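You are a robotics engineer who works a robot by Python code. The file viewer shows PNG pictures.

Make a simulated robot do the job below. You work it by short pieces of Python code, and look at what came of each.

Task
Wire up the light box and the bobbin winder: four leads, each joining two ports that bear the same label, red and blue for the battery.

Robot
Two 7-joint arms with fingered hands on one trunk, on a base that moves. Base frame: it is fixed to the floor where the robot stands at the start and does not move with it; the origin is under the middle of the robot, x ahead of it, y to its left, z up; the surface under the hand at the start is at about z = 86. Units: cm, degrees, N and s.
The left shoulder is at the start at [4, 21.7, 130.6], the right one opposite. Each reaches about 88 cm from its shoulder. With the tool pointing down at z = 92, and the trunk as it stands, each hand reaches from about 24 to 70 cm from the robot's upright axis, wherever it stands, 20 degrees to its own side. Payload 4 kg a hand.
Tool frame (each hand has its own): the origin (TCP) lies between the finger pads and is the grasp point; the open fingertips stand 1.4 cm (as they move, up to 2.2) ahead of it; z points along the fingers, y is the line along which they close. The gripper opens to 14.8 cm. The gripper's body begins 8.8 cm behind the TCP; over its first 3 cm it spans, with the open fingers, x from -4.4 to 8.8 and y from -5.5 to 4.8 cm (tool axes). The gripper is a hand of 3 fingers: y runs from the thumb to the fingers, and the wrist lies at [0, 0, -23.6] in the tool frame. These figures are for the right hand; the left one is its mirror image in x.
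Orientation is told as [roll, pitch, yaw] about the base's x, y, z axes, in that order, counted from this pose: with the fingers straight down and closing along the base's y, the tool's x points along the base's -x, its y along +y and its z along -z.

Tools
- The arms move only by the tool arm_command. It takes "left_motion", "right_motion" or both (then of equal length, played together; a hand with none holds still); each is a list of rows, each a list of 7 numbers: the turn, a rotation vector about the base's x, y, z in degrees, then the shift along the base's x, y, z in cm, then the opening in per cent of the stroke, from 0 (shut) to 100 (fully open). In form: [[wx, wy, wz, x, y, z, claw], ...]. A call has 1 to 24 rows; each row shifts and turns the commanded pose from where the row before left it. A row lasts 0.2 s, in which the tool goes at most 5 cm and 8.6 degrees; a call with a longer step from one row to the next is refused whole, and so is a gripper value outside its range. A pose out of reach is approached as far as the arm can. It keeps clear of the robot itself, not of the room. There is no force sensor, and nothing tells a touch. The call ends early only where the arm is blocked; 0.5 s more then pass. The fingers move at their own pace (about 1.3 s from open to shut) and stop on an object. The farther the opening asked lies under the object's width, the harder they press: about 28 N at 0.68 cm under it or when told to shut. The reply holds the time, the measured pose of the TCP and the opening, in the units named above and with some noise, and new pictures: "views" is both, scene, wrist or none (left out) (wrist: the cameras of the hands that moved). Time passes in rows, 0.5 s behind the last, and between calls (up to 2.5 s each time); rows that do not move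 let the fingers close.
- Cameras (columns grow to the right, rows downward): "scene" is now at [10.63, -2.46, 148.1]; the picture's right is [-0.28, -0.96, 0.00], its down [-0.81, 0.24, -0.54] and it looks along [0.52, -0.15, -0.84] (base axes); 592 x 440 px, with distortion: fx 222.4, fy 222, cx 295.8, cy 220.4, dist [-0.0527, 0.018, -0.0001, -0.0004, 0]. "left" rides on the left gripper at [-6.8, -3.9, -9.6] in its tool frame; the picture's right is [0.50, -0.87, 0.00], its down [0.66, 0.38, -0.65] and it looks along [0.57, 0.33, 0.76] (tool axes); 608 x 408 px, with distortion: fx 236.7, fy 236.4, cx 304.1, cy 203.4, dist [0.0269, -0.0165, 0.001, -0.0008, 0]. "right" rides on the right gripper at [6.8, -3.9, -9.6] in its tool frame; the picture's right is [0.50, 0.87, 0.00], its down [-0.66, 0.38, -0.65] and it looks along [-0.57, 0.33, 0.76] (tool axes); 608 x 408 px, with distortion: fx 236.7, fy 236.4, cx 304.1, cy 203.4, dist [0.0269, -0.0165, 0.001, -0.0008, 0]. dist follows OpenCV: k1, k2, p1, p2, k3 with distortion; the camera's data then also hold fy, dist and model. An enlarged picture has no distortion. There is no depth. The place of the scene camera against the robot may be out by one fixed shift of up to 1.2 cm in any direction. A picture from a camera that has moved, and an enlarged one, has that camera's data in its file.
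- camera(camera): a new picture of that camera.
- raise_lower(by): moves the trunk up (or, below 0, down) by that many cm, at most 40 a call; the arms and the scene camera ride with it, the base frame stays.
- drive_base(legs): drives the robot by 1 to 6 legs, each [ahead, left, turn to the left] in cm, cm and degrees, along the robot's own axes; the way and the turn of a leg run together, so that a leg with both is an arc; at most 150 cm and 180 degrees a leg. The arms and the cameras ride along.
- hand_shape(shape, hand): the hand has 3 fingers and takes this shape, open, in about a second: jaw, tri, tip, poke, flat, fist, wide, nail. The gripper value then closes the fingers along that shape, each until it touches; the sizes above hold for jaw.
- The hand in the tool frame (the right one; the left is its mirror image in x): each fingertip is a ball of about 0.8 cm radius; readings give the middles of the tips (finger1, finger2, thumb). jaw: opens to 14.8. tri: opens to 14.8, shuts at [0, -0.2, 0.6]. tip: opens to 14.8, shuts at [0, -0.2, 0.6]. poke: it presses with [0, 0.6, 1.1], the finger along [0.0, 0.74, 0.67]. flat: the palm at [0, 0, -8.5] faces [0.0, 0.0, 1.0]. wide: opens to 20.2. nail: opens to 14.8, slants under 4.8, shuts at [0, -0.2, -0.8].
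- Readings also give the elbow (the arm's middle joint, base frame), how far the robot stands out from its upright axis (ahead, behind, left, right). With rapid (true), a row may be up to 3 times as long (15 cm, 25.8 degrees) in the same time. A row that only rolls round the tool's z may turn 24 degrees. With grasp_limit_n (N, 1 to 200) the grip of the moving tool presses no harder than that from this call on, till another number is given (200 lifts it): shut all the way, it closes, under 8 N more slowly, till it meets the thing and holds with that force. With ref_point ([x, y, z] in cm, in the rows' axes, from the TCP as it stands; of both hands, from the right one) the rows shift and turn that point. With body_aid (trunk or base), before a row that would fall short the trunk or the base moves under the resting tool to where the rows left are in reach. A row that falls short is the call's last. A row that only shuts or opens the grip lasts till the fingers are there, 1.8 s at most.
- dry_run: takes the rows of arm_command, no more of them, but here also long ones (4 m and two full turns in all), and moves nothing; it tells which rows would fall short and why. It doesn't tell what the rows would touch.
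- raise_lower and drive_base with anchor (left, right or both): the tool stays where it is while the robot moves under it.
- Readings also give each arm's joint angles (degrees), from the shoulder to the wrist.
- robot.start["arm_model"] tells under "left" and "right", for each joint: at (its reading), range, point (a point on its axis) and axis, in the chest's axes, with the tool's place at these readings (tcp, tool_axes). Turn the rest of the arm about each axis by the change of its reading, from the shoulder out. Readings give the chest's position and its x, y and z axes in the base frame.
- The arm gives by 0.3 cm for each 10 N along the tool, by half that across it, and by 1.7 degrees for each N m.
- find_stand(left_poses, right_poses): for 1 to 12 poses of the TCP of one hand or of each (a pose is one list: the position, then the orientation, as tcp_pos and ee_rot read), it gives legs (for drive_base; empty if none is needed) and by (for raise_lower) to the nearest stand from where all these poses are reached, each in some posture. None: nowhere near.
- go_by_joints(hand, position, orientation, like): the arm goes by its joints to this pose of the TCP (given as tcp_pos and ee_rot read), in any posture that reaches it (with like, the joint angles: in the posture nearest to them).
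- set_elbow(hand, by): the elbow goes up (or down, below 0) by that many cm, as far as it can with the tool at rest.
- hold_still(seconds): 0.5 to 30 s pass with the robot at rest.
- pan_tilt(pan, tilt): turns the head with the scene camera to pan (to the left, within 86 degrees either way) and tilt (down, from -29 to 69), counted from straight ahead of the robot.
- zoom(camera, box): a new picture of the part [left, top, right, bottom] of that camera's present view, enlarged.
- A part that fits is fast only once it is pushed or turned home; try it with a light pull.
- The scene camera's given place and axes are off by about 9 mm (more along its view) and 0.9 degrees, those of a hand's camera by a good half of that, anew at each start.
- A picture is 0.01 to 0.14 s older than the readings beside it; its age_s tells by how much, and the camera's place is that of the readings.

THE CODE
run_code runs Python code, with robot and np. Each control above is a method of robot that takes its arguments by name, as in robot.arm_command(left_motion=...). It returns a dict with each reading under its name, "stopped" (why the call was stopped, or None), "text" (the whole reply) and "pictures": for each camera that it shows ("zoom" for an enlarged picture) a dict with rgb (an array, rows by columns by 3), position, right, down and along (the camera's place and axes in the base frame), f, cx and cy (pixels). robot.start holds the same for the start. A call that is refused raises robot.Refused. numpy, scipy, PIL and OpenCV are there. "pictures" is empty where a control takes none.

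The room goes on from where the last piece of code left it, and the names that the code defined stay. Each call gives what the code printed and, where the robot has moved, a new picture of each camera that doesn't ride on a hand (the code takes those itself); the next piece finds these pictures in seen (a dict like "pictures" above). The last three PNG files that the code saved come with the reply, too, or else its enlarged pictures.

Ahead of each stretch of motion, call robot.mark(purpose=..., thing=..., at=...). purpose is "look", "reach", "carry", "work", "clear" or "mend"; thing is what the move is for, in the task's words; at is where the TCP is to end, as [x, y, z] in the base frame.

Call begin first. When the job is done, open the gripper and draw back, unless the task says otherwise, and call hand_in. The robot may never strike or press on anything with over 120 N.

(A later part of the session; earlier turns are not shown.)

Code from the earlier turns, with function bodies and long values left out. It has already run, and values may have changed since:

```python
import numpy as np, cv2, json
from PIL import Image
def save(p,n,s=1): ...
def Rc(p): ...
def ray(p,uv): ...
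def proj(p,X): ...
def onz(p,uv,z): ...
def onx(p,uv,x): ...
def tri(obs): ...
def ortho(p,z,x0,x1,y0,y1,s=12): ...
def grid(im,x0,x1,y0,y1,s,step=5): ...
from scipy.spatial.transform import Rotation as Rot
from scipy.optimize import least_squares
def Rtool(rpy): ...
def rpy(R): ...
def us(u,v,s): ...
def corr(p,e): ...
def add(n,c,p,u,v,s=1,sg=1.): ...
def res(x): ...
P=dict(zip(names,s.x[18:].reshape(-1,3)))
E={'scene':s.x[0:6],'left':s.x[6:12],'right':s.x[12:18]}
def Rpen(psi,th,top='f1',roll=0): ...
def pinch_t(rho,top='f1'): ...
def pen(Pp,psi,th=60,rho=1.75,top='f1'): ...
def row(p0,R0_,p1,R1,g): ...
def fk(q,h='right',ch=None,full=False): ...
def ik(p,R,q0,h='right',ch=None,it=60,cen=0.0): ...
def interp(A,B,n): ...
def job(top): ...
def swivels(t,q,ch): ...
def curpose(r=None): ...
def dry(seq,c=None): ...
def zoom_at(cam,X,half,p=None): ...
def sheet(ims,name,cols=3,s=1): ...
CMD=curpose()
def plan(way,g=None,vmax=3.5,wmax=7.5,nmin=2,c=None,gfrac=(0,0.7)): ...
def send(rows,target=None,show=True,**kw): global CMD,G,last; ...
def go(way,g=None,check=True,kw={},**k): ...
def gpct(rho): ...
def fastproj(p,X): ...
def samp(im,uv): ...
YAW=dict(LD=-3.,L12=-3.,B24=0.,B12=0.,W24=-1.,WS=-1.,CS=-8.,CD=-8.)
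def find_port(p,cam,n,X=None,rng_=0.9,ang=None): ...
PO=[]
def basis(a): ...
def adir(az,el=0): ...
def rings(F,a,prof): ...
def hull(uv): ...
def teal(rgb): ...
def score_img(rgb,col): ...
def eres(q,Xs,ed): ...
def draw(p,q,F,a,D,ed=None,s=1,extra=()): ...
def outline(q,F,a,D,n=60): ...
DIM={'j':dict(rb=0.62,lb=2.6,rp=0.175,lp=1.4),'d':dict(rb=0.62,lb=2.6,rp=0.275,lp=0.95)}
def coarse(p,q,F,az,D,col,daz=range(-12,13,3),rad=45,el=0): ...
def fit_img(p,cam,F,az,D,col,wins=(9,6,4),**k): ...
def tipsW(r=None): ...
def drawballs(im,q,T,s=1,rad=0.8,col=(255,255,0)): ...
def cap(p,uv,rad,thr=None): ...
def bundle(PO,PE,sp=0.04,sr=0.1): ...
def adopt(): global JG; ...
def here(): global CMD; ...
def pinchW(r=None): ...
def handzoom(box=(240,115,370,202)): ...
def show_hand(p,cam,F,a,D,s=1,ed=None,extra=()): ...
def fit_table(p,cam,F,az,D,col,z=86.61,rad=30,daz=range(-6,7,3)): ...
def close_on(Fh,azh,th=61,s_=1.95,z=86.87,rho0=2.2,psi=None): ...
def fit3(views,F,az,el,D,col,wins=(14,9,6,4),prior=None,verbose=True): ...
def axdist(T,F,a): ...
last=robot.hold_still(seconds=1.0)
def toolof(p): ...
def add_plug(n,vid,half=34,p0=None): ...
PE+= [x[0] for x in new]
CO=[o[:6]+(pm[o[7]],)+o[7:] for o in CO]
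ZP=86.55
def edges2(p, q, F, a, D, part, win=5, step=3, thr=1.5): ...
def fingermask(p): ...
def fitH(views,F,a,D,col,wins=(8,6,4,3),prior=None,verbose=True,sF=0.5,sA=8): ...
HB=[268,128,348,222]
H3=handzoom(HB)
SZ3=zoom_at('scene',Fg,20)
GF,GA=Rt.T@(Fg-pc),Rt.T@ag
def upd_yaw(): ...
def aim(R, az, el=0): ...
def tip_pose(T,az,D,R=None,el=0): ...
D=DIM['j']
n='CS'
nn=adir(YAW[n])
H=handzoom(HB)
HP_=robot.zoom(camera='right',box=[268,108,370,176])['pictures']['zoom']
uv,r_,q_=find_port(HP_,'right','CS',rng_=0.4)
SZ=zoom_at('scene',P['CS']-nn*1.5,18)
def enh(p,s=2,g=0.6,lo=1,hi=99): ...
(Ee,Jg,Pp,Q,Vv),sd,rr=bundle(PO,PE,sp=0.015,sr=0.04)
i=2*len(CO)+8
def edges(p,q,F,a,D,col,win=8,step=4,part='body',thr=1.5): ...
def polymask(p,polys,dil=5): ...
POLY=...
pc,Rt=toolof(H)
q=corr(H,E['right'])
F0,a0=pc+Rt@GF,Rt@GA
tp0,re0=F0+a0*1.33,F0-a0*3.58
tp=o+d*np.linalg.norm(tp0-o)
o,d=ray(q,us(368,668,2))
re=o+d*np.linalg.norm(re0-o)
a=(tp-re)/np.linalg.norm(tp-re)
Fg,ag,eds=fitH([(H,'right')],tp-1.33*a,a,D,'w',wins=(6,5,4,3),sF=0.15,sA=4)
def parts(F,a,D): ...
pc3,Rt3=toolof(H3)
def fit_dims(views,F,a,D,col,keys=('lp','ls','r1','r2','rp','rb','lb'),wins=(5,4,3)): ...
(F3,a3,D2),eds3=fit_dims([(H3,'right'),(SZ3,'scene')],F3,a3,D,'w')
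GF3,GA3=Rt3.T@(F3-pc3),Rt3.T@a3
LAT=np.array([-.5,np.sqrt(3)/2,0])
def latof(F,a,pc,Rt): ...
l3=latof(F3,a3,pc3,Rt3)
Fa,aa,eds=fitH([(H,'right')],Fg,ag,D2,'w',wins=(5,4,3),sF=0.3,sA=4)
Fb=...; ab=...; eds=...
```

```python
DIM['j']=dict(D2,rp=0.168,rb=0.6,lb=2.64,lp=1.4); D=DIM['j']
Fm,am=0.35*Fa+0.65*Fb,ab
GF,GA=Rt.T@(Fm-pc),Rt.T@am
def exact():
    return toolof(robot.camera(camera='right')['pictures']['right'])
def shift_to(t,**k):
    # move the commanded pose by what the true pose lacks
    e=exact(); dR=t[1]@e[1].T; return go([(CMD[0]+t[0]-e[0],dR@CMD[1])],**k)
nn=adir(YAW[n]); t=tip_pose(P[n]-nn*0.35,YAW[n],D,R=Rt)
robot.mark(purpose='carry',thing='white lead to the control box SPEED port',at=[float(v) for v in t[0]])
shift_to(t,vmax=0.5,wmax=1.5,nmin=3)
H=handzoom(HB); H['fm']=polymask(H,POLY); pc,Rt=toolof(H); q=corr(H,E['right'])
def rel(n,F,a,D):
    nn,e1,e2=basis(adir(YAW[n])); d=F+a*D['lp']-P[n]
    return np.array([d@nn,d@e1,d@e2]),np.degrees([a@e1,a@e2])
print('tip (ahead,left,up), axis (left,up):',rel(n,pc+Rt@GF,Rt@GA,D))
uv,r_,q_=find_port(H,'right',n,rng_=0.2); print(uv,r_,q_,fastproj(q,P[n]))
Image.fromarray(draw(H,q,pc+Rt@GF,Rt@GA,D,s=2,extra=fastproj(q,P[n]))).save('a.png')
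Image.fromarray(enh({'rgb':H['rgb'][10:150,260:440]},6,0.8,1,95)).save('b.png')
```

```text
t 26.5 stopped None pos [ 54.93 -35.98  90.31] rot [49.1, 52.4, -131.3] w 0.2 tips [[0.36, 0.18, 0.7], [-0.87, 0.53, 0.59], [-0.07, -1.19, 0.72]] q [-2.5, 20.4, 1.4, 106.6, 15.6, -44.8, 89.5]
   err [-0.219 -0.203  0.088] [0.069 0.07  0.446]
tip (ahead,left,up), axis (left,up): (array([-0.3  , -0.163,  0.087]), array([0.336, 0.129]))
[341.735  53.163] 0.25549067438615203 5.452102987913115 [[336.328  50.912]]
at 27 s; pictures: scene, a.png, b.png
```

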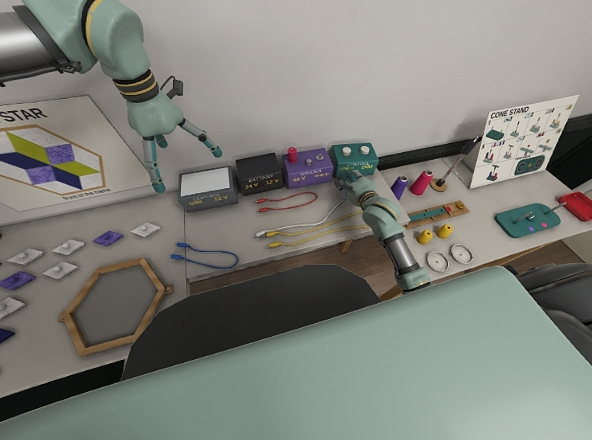

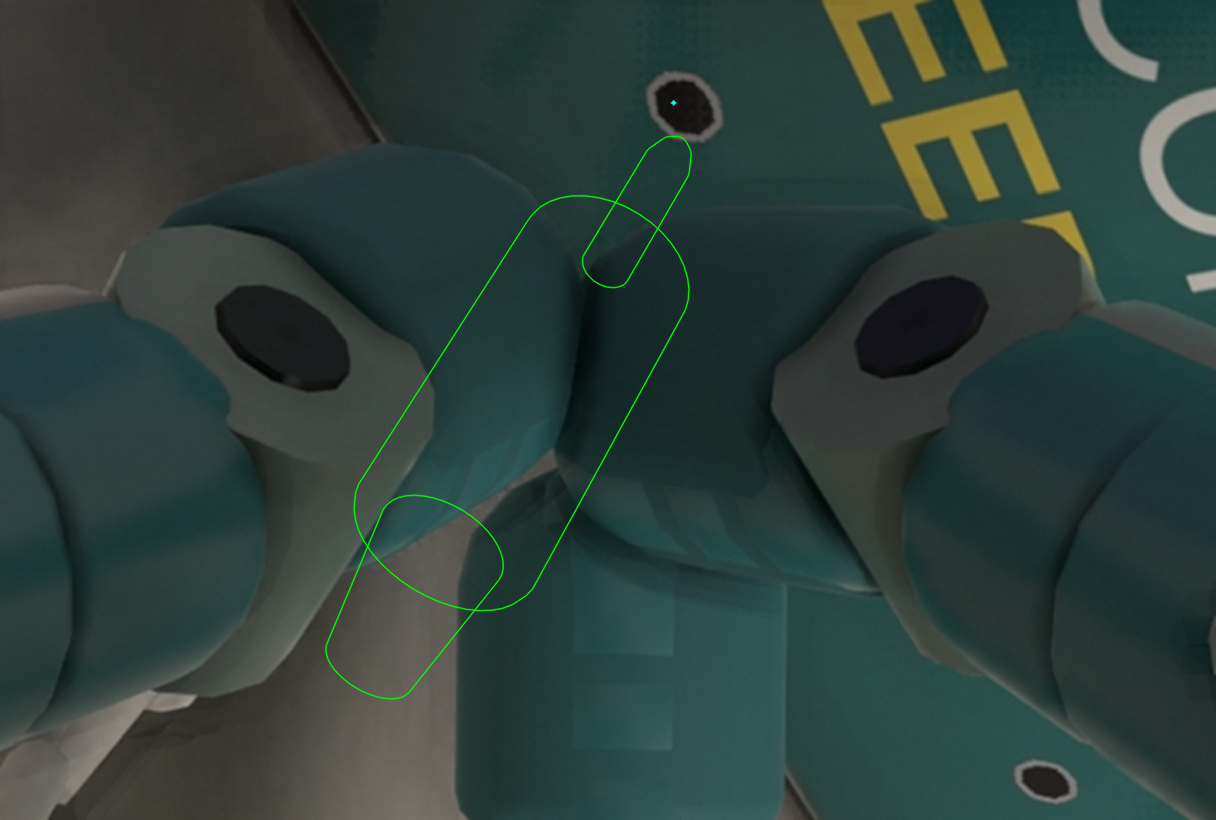

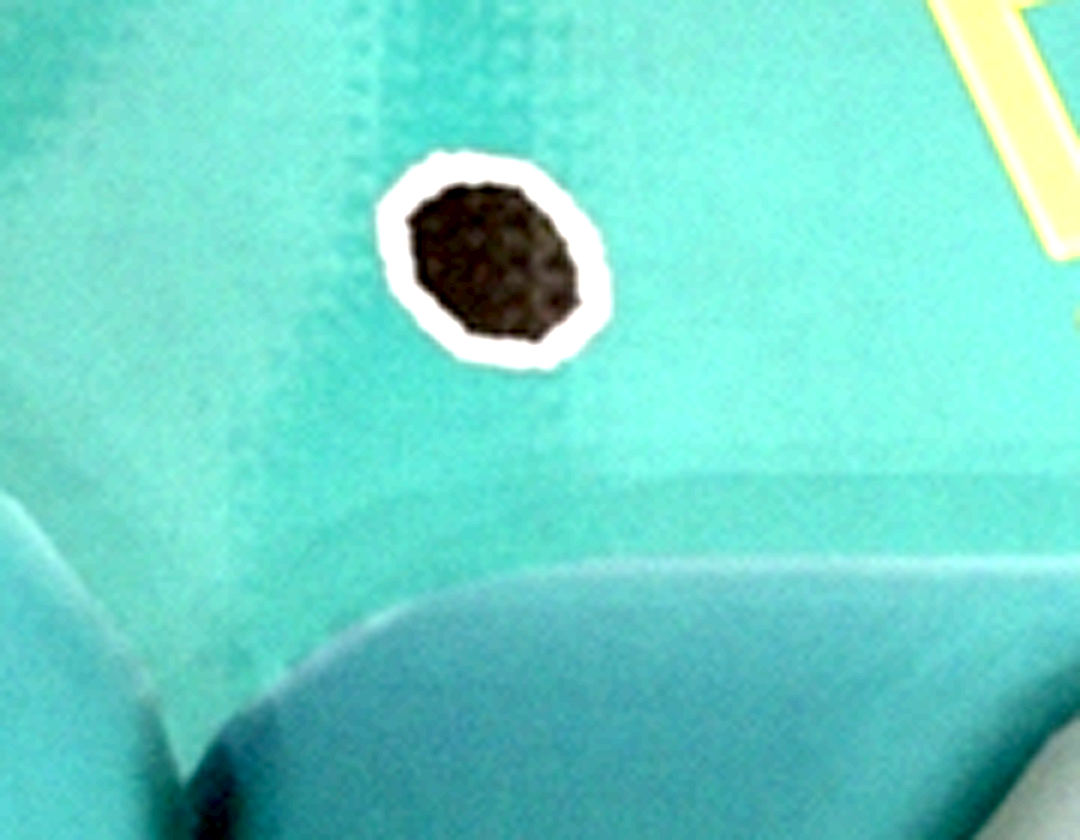

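```python
PO.append(('CS','right',H,uv,'v6'))
uv2,r_,q_=find_port(H,'right','CD',rng_=0.3); print(uv2,r_,q_); PO.append(('CD','right',H,uv2,'v6'))
Rn=robot.camera(camera='right')['pictures']['right']; save(Rn,'R.png',1.6)
HZ=robot.zoom(camera='right',box=[170,150,350,300])['pictures']['zoom']; save(HZ,'a.png',1.6)
SA=robot.zoom(camera='scene',box=[305,160,385,220])['pictures']['zoom']; save(SA,'b.png',1.6)
```

```text
[522.315 390.419] 0.25935292738311744 5.485877484118819
at 27 s; pictures: R.png, a.png, b.png
```

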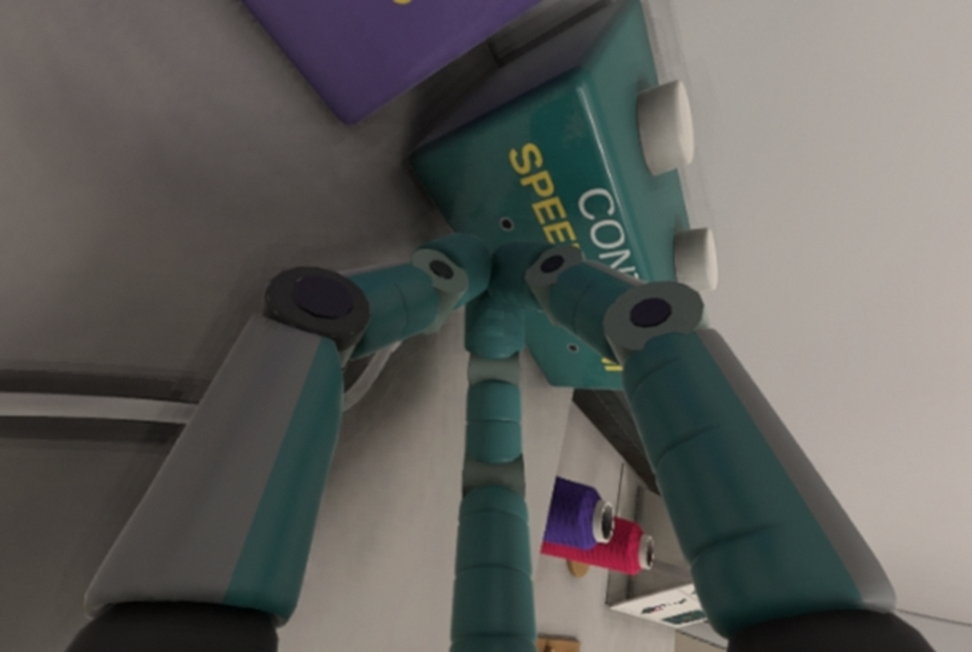

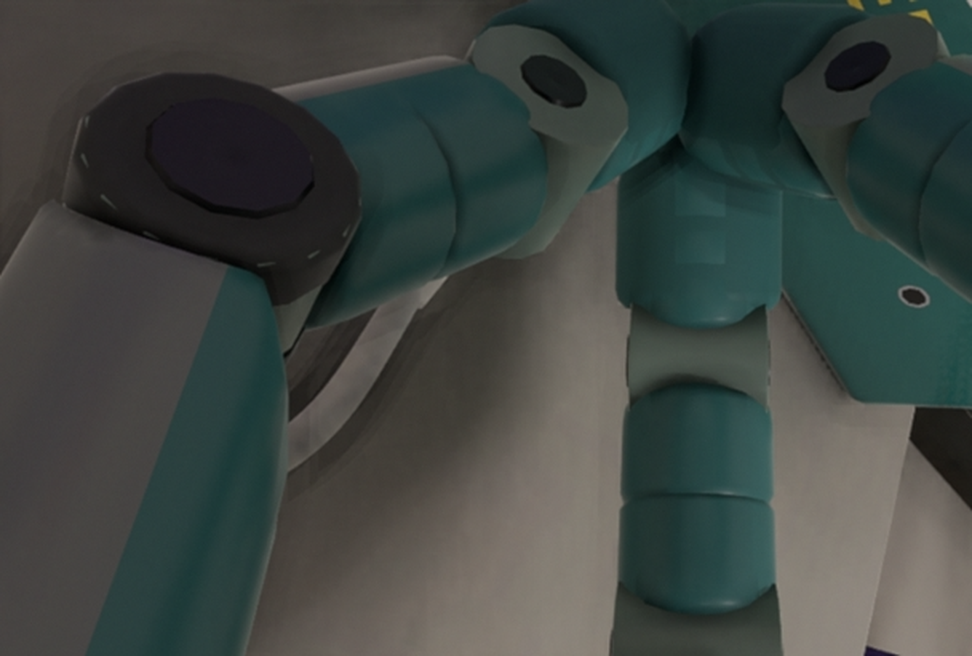

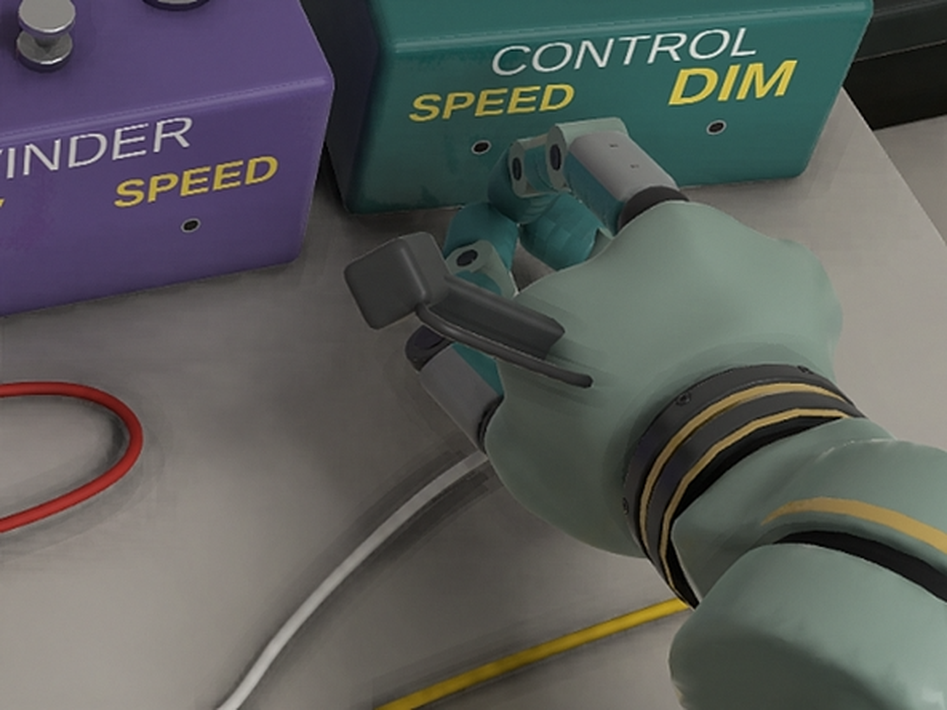

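```python
(Ee,Jg,Pp,Q,Vv),sd,rr=bundle(PO,PE,sp=0.02,sr=0.05); adopt(); upd_yaw(); print(E,P['CS'],P['CD'],Vv['v5'],Vv['v6'])
se=onz(corr(HZ,E['right']),us(437,288,1.6),ZP); c1=onz(corr(HZ,E['right']),us(300,445,1.6),86.15); print('sleeve end',se,'cable',c1)
t=pen([se[0]+0.2,se[1],88.2],-14,62,rho=2.2)
robot.mark(purpose='mend',thing='white lead, fallen plug',at=[float(v) for v in t[0]])
go([t],g=gpct(2.2),vmax=0.9,wmax=3,gfrac=(0,0.3))
H=handzoom((225,105,385,233)); save(H,'a.png',2)
```

```text
{'scene': array([ 1.045,  0.836,  0.077, -0.77 ,  0.033, -0.397]), 'left': array([ 0.05 , -0.07 ,  0.321,  0.071, -0.318,  0.27 ]), 'right': array([-0.198,  0.326,  0.885, -0.567, -0.378, -0.706])} [ 59.344 -36.599  88.952] [ 58.187 -43.9    88.951] [ 0.028  0.005 -0.    -0.008  0.033  0.009] [-0.028 -0.012 -0.003  0.019 -0.029 -0.008]
sleeve end [ 53.63  -36.211  86.55 ] cable [ 51.21  -35.731  86.15 ]
t 28.3 stopped None pos [ 53.81 -36.32  89.7 ] rot [43.3, 50.1, -142.8] w 2.71 tips [[1.87, 1.05, 0.63], [-1.87, 1.1, 0.58], [0.03, -2.18, 0.6]] q [-1.9, 14.1, 4.6, 109.4, 12.7, -55.7, 93.2]
   err [-0.008 -0.112  0.247] [ 0.104 -0.202  0.27 ]
at 28 s; pictures: scene, a.png
```

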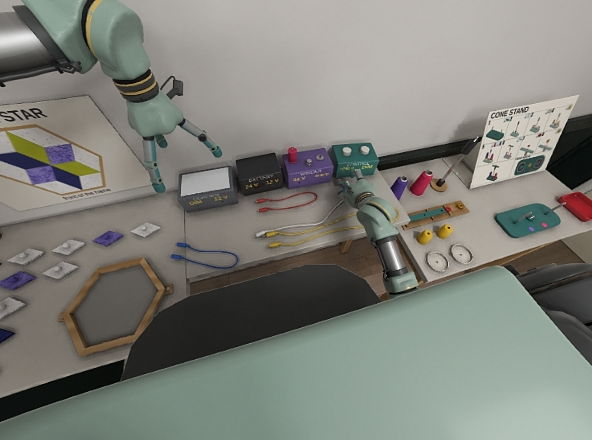

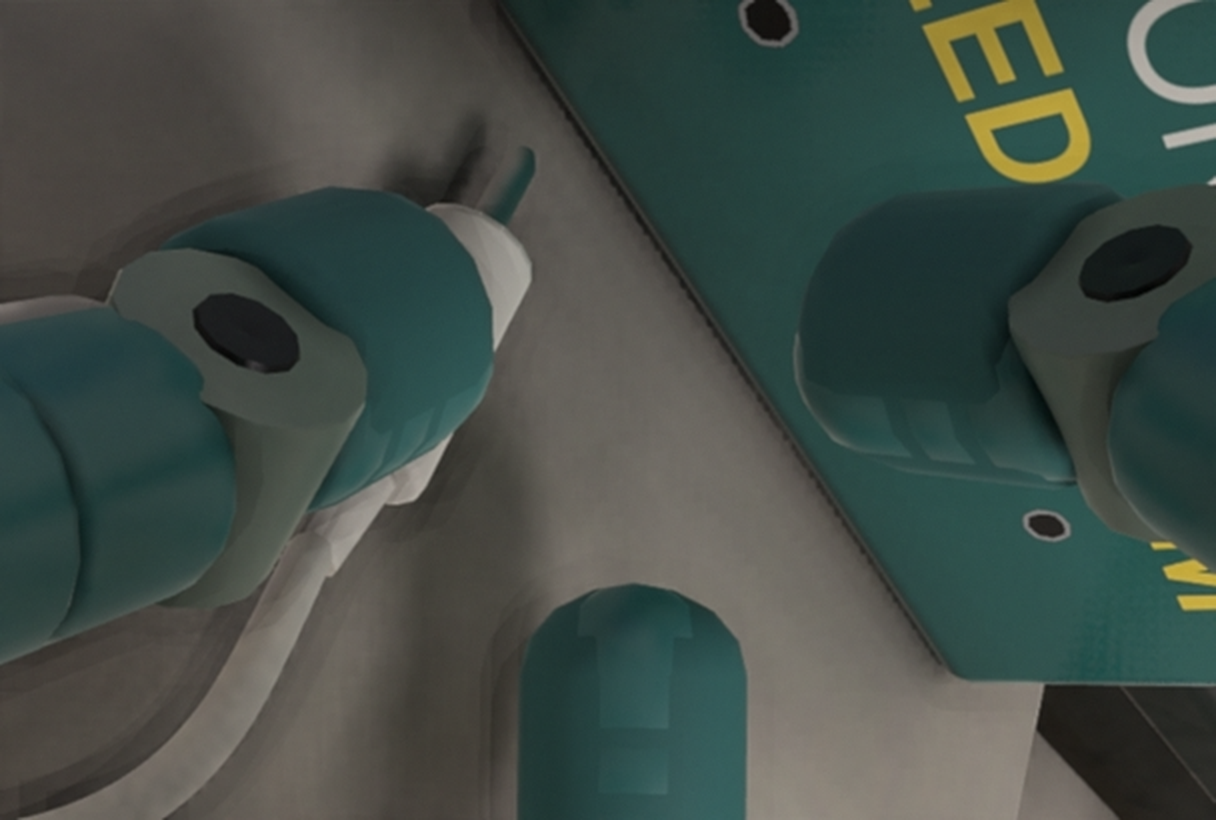

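```python
q=corr(H,E['right']); tp=onz(q,us(522,153,2),ZP); re=onz(q,us(312,553,2),ZP); a=(tp-re)/np.linalg.norm(tp-re); print(tp,re,np.linalg.norm(tp-re))
H['fm']=polymask(H,[[(0,160),(80,122),(165,92),(215,103),(248,150),(245,195),(220,222),(150,258),(110,302),(0,335)]])
Fh,a,eds=fitH([(H,'right')],tp-1.35*a,a,D,'w',wins=(6,4,3),prior=lambda F,a:np.r_[np.ones(9)*(F[2]-ZP)/0.02,np.ones(9)*a[2]/0.005]); azh=np.degrees(np.arctan2(a[1],a[0]))
Image.fromarray(draw(H,q,Fh,a,D,eds[0],1.5)).save('a.png')
def tipsX(r=None):
    pc,Rt=exact(); return np.array((r or last)['right_fingertips'])@Rt.T+pc
Pp_=Fh-2.05*a
t0=pen([Pp_[0],Pp_[1],87.3],azh,62,rho=2.2); t=pen([Pp_[0],Pp_[1],86.7],azh,62,rho=1.85)
robot.mark(purpose='mend',thing='white lead, fallen plug',at=[float(v) for v in t[0]])
go([t0,t],g=gpct(1.85),vmax=0.45,gfrac=(0.6,0.9)); print(axdist(tipsX(),Fh,a)); print('exact err',exact()[0]-t[0])
Ha=handzoom((225,125,385,233)); Image.fromarray(draw(Ha,corr(Ha,E['right']),Fh,a,D,None,1.5)).save('b.png')
```

```text
[ 58.373 -36.398  86.55 ] [ 53.519 -35.897  86.55 ] 4.880519511244622
fit [ 57.087 -36.287  86.55   -6.098  -0.034] [{'body': (47, 0.57), 'pin': (27, 0.62), 'rel': (15, 1.4)}] sd [0.008 0.007 0.007 0.155 0.097]
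t 30.3 stopped None pos [ 54.72 -36.11  87.93] rot [43.1, 49.8, -135.3] w 2.17 tips [[1.63, 0.85, 0.58], [-1.51, 0.88, 0.54], [0.06, -1.8, 0.63]] q [-1.7, 21.4, 0.7, 104.0, 20.1, -47.4, 88.2]
   err [-0.234 -0.051  0.132] [0.01  0.118 0.021]
[[-0.851 -0.168  2.786  2.791]
 [-2.156 -1.77   0.421  1.819]
 [-2.07   1.336  0.39   1.392]]
exact err [-0.106 -0.241  0.191]
at 30 s; pictures: scene, a.png, b.png
```

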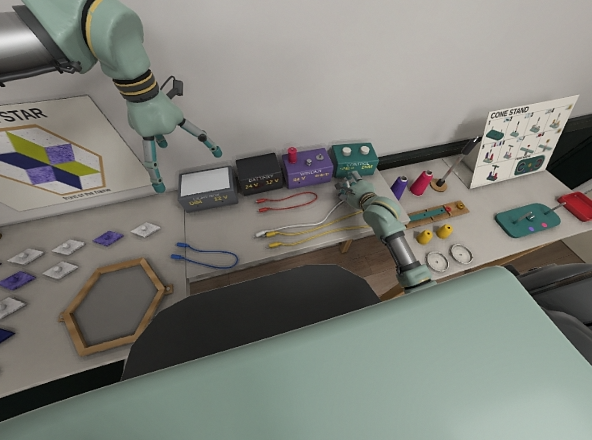

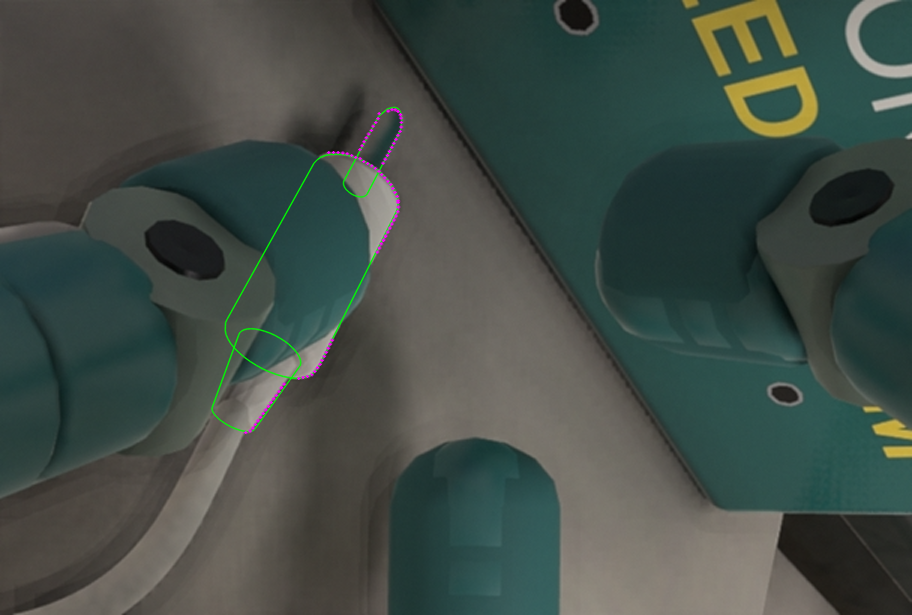

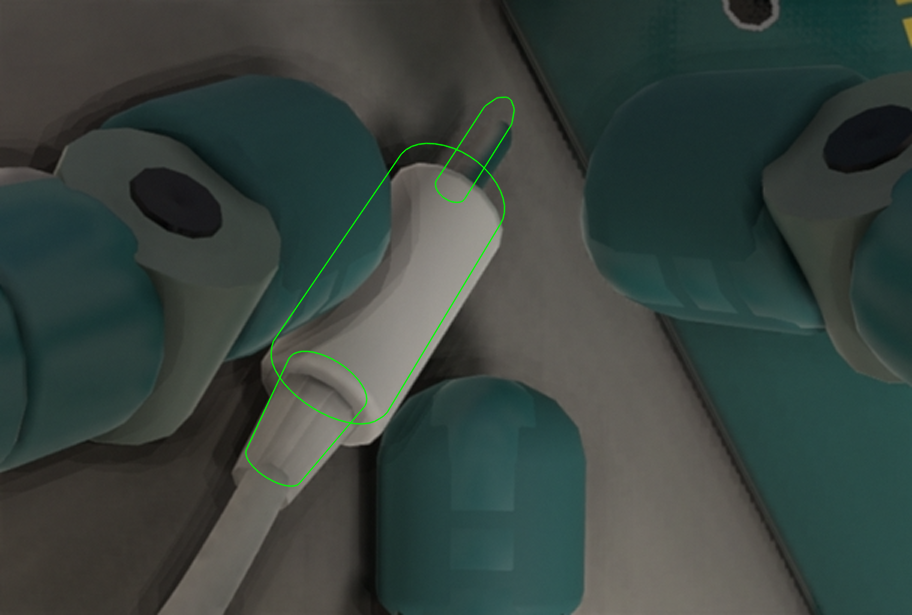

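```python
t=(CMD[0]+[-0.05,0.1,-0.1],CMD[1])
send([[0,0,0,-0.05,0.1,-0.1,gpct(1.25)],[0,0,0,0,0,0,gpct(1.25)],[0,0,0,0,0,0,gpct(1.25)],[0,0,0,0,0,0,gpct(1.25)]],t,grasp_limit_n=7)
print('rho',np.linalg.norm(np.array(last['right_fingertips'])[:,:2],axis=1)); print(axdist(tipsX(),Fh,a))
H=handzoom(HB); save(H,'a.png',1.8)
```

```text
t 31.3 stopped None pos [ 54.81 -36.    87.83] rot [42.8, 49.7, -135.2] w 1.17 tips [[0.77, 0.36, 0.39], [-1.1, 0.79, 0.57], [0.05, -1.27, 0.55]] q [-1.7, 21.2, 0.6, 103.7, 19.9, -47.1, 88.1]
   err [-0.094 -0.041  0.132] [0.077 0.325 0.35 ]
rho [0.85  1.354 1.271]
[[-1.592 -0.054  1.84   1.84 ]
 [-2.1   -1.363  0.52   1.459]
 [-2.132  0.996  0.495  1.112]]
at 31 s; pictures: scene, a.png
```

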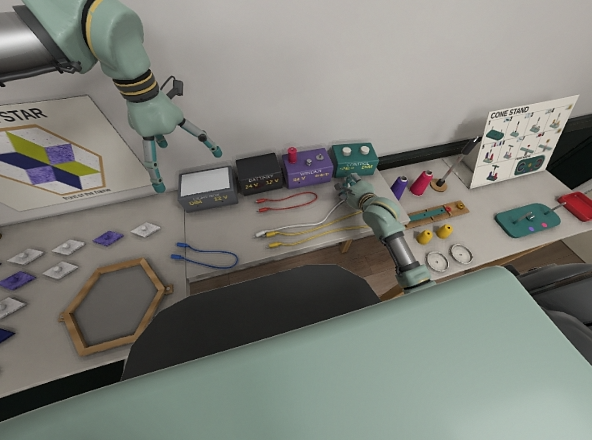

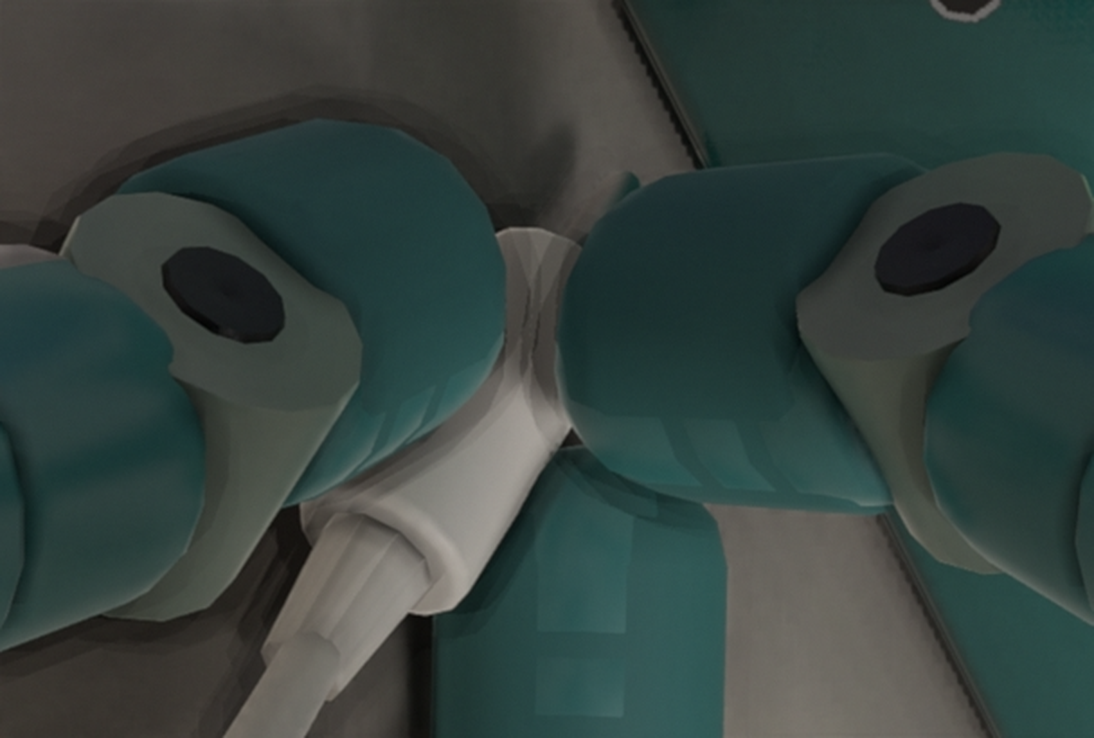

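```python
last=robot.hold_still(seconds=1.5); print(last['right_fingertips'],last['right_grip_width'])
H2=handzoom(HB); d=np.abs(H2['rgb'].astype(int)-H['rgb']).sum(2); 
sheet([H,H2,np.repeat(np.clip(d*3,0,255).astype(np.uint8)[...,None],3,2)],'a.png',3); print(H['position'],H2['position'])
```

```text
[[0.77, 0.36, 0.39], [-1.1, 0.79, 0.57], [0.05, -1.27, 0.55]] 1.16
[ 48.93 -28.69  95.84] [ 48.93 -28.71  95.85]
at 33 s; pictures: scene, a.png
```

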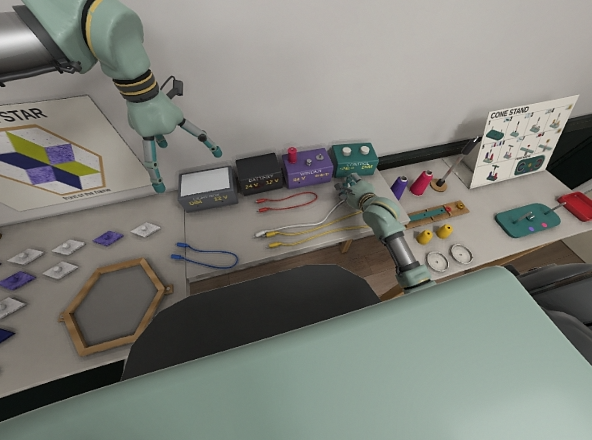

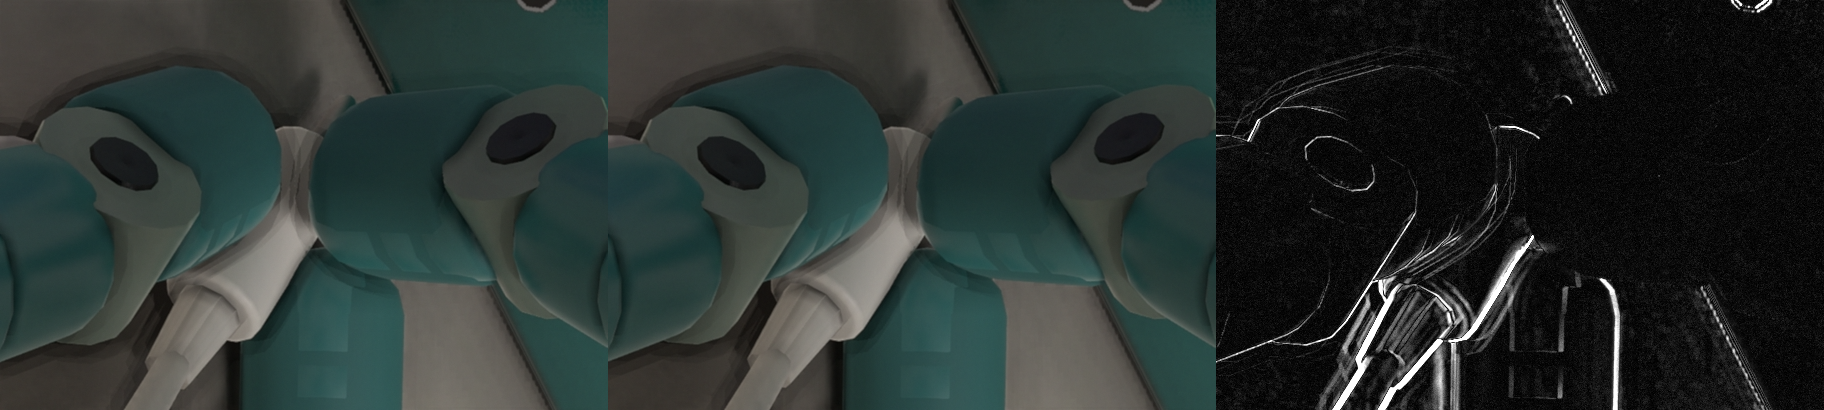

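```python
t=(CMD[0]+[-0.3,-0.1,2.55],CMD[1])
robot.mark(purpose='carry',thing='white lead to the control box SPEED port',at=[float(v) for v in t[0]])
go([t],vmax=0.8)
H3_=handzoom(HB); d=np.abs(H3_['rgb'].astype(int)-H2['rgb']).sum(2); 
sheet([H2,H3_,np.repeat(np.clip(d*3,0,255).astype(np.uint8)[...,None],3,2)],'a.png',3); Image.fromarray(enh(H3_,2,0.8,1,97)).save('b.png')
```

```text
t 34.6 stopped None pos [ 54.52 -36.23  90.22] rot [42.8, 49.7, -135.2] w 1.16 tips [[0.77, 0.36, 0.39], [-1.1, 0.79, 0.57], [0.05, -1.27, 0.55]] q [-1.6, 22.8, 1.0, 108.4, 22.3, -52.7, 90.8]
   err [-0.084 -0.171 -0.028] [0.077 0.325 0.35 ]
at 35 s; pictures: scene, a.png, b.png
```

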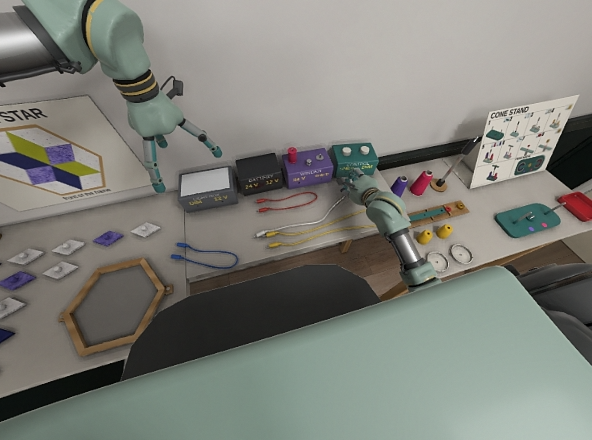

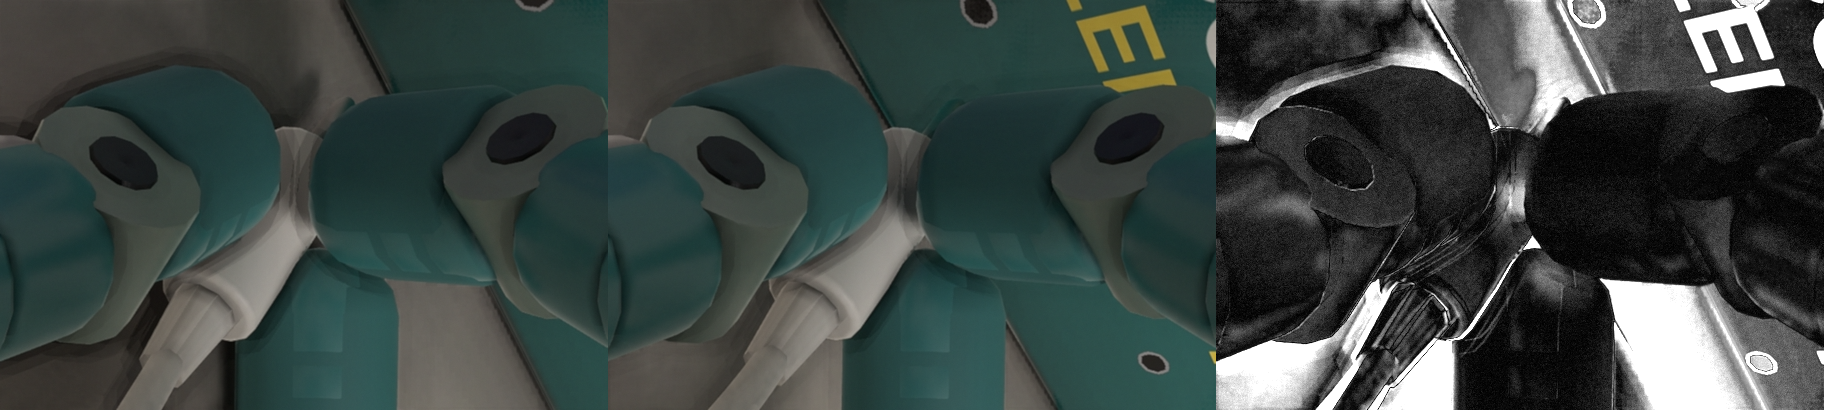

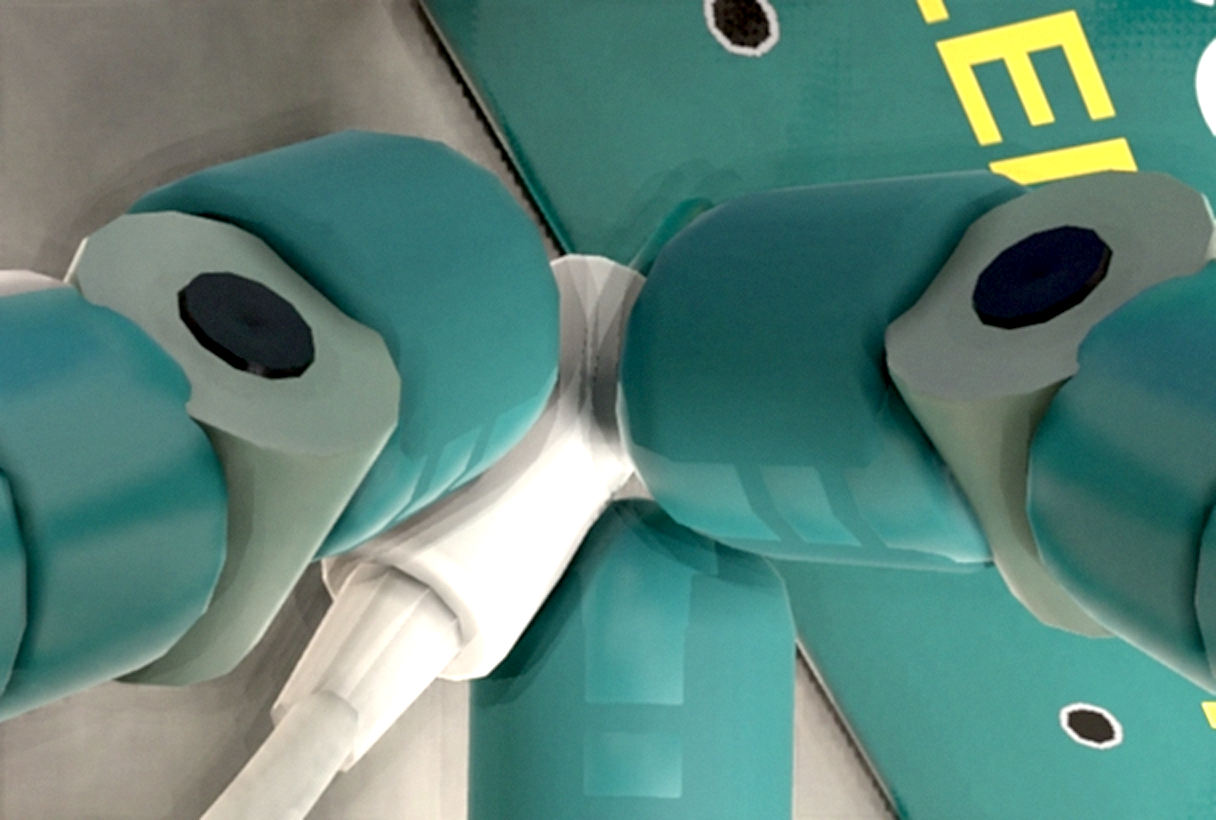

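```python
POLY2=[[(0,135),(66,106),(178,64),(235,75),(266,105),(280,140),(277,195),(255,228),(160,280),(0,360)],[(311,190),(320,140),(345,108),(375,97),(500,85),(608,90),(608,400),(495,282),(370,272),(318,238)]]
H=H3_; H['fm']=polymask(H,POLY2,5); H2['fm']=H['fm']; pc,Rt=toolof(H); q=corr(H,E['right'])
q2=corr(H2,E['right']); tp=onz(q2,(350,103),ZP); re=onz(q2,(160,362),ZP); a=(tp-re)/np.linalg.norm(tp-re); print(np.linalg.norm(tp-re))
Ft,at,e2=fitH([(H2,'right')],tp-1.35*a,a,D,'w',wins=(8,6,4,3),prior=lambda F,a:np.r_[np.ones(9)*(F[2]-ZP)/0.02,np.ones(9)*a[2]/0.005])
Ft2,at2,_=fitH([(H2,'right')],Ft,at,D,'w',wins=(4,3))
p2,R2_=toolof(H2); print('table-based',R2_.T@(Ft-p2),R2_.T@at,latof(Ft,at,p2,R2_),'free',R2_.T@(Ft2-p2),R2_.T@at2,latof(Ft2,at2,p2,R2_))
F0,a0=pc+Rt@R2_.T@(Ft-p2),Rt@R2_.T@at
Fa,aa,eds=fitH([(H,'right')],F0,a0,D,'w',wins=(5,4,3),sF=0.3,sA=4); print('free',Rt.T@(Fa-pc),Rt.T@aa,latof(Fa,aa,pc,Rt))
print(axdist(tipsX(),Fa,aa))
uv,r_,q_=find_port(H,'right',n,rng_=0.25); print(uv,r_,q_,fastproj(q,P[n]))
SZ=zoom_at('scene',P['CS']-nn*2.5,18)
sheet([draw(H2,q2,Ft,at,D,e2[0],2)[:,200:900],draw(H,q,Fa,aa,D,eds[0],2,extra=fastproj(q,P[n]))[:,200:900],draw(SZ,corr(SZ,E['scene']),Fa,aa,D,None,4,extra=fastproj(corr(SZ,E['scene']),P['CS']))[500:1320,850:1550]],'a.png',3)
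```

```text
4.972763164655636
fit [ 56.731 -36.603  86.552  -9.812  -0.016] [{'body': (51, 0.81), 'pin': (16, 0.56), 'rel': (43, 0.66)}] sd [0.008 0.007 0.007 0.104 0.094]
fit [ 56.599 -36.446  86.744 -10.888  -1.358] [{'body': (62, 0.65), 'pin': (18, 0.73), 'rel': (44, 0.59)}] sd [0.021 0.018 0.021 0.302 0.418]
table-based [-0.267  0.075  2.387] [0.377 0.291 0.879] 0.06486932180081545 free [-0.111  0.002  2.166] [0.349 0.297 0.889] -0.11576154758586328
fit [ 56.442 -36.676  89.179 -10.811   0.241] [{'body': (47, 0.75), 'pin': (19, 0.73), 'rel': (45, 0.49)}] sd [0.03  0.032 0.04  0.344 0.466]
free [-0.155  0.038  2.245] [0.371 0.31  0.875] -0.06345908727043544
[[-1.181  0.087  1.732  1.734]
 [-1.585 -1.259  0.413  1.325]
 [-1.813  1.089  0.391  1.157]]
[369.919   9.149] 0.2628523082751776 3.6446226239155517 [[365.452  10.382]]
at 35 s; pictures: none, as the robot has not moved
```

```python
def port_here(p,n,**k):
    uv,r_,q_=find_port(p,'right',n,**k); o,d=ray(corr(p,E['right']),uv); return o+d*((P[n]-o)@d),uv,r_,q_
def rel(Pn,n,F,a,D):
    nn,e1,e2=basis(adir(YAW[n])); d=F+a*D['lp']-Pn
    return np.array([d@nn,d@e1,d@e2]),np.degrees([a@e1,a@e2])
def move_by(dp,dR=None,about=None,**k):
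    dR=np.eye(3) if dR is None else dR; p=CMD[0]+dp
    if about is not None: p=p+(dR-np.eye(3))@(-about)
    return go([(p,dR@CMD[1])],**k)
def align_move(Pn,n,F,a,D,pc,gap,turn=True,**k):
    nn=adir(YAW[n]); T=F+a*D['lp']; ax=np.cross(a,nn); dR=Rot.from_rotvec(ax).as_matrix() if turn else np.eye(3)
    return move_by(Pn-nn*gap-T,dR,about=T-pc,**k)
Fb,ab,eds=fitH([(H,'right')],Fa,aa,D,'w',wins=(4,3),sF=0.3,sA=4,prior=lambda F,a:np.ones(9)*(latof(F,a,pc,Rt)+0.03)/0.06)
GF,GA=Rt.T@(Fb-pc),Rt.T@ab
Pn,uv,r_,q_=port_here(H,n,rng_=0.25); print(Pn,rel(Pn,n,Fb,ab,D))
align_move(Pn,n,Fb,ab,D,pc,0.35,vmax=0.45,wmax=1.5,nmin=3)
def check(poly=None,col='w',refit=True,ang=None,rng_=0.2,s=2,pr=True):
    global H,pc,Rt,Pn,Fb,ab
    H=handzoom(HB); pc,Rt=toolof(H); q=corr(H,E['right'])
    if poly: H['fm']=polymask(H,poly,5)
    Fb,ab=pc+Rt@GF,Rt@GA; eds=[None]
    if refit:
        l0=latof(Fb,ab,pc,Rt); F0=Fb.copy()
        Fb,ab,eds=fitH([(H,'right')],Fb,ab,D,col,wins=(6,4,3),sF=0.1,sA=3,prior=lambda F,a:np.ones(9)*(latof(F,a,pc,Rt)-l0)/0.03,verbose=pr)
        print('moved in hand',Rt.T@(Fb-F0),np.degrees(Rt.T@ab-GA))
    Pn,uv,r_,q_=port_here(H,n,rng_=rng_,ang=ang); print('port',Pn,round(r_,3),round(q_,1),'tip (ahead,left,up), axis (left,up):',*rel(Pn,n,Fb,ab,D))
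    im=draw(H,q,Fb,ab,D,eds[0],s,extra=[uv]); A=fastproj(q,[Fb+ab*t for t in (1.4,3.2)]); cv2.line(im,*[tuple(int(v) for v in (x+.5)*s) for x in A],(255,255,0),1,cv2.LINE_AA)
    sheet([im[:,200:1000],enh({'rgb':H['rgb'][0:205,230:430]},4,0.8,1,96)],'a.png',2)
check(POLY2)
```

```text
fit [ 56.461 -36.674  89.203 -10.037   1.696] [{'body': (64, 0.72), 'pin': (16, 0.83), 'rel': (46, 0.39)}] sd [0.016 0.014 0.015 0.296 0.474]
[ 59.375 -36.619  89.006] (array([-1.471, -0.536,  0.239]), array([-1.026,  1.696]))
t 35.8 stopped None pos [ 55.72 -35.81  90.23] rot [41.2, 48.7, -135.6] w 1.13 tips [[0.77, 0.36, 0.39], [-1.11, 0.78, 0.57], [0.07, -1.32, 0.48]] q [0.9, 23.5, -0.3, 106.7, 24.6, -54.8, 90.5]
   err [-0.099 -0.04   0.122] [-0.143  0.095  0.136]
fit [ 57.66  -36.037  88.882  -7.679  -1.462] [{'body': (52, 0.37), 'pin': (18, 0.42), 'rel': (37, 0.47)}] sd [0.008 0.008 0.011 0.164 0.239]
moved in hand [ 0.001 -0.052 -0.021] [-0.603 -1.855  0.895]
port [ 59.462 -36.407  88.916] 0.251 4.3 tip (ahead,left,up), axis (left,up): [-0.438  0.115 -0.07 ] [ 1.33  -1.462]
at 36 s; pictures: scene, a.png
```

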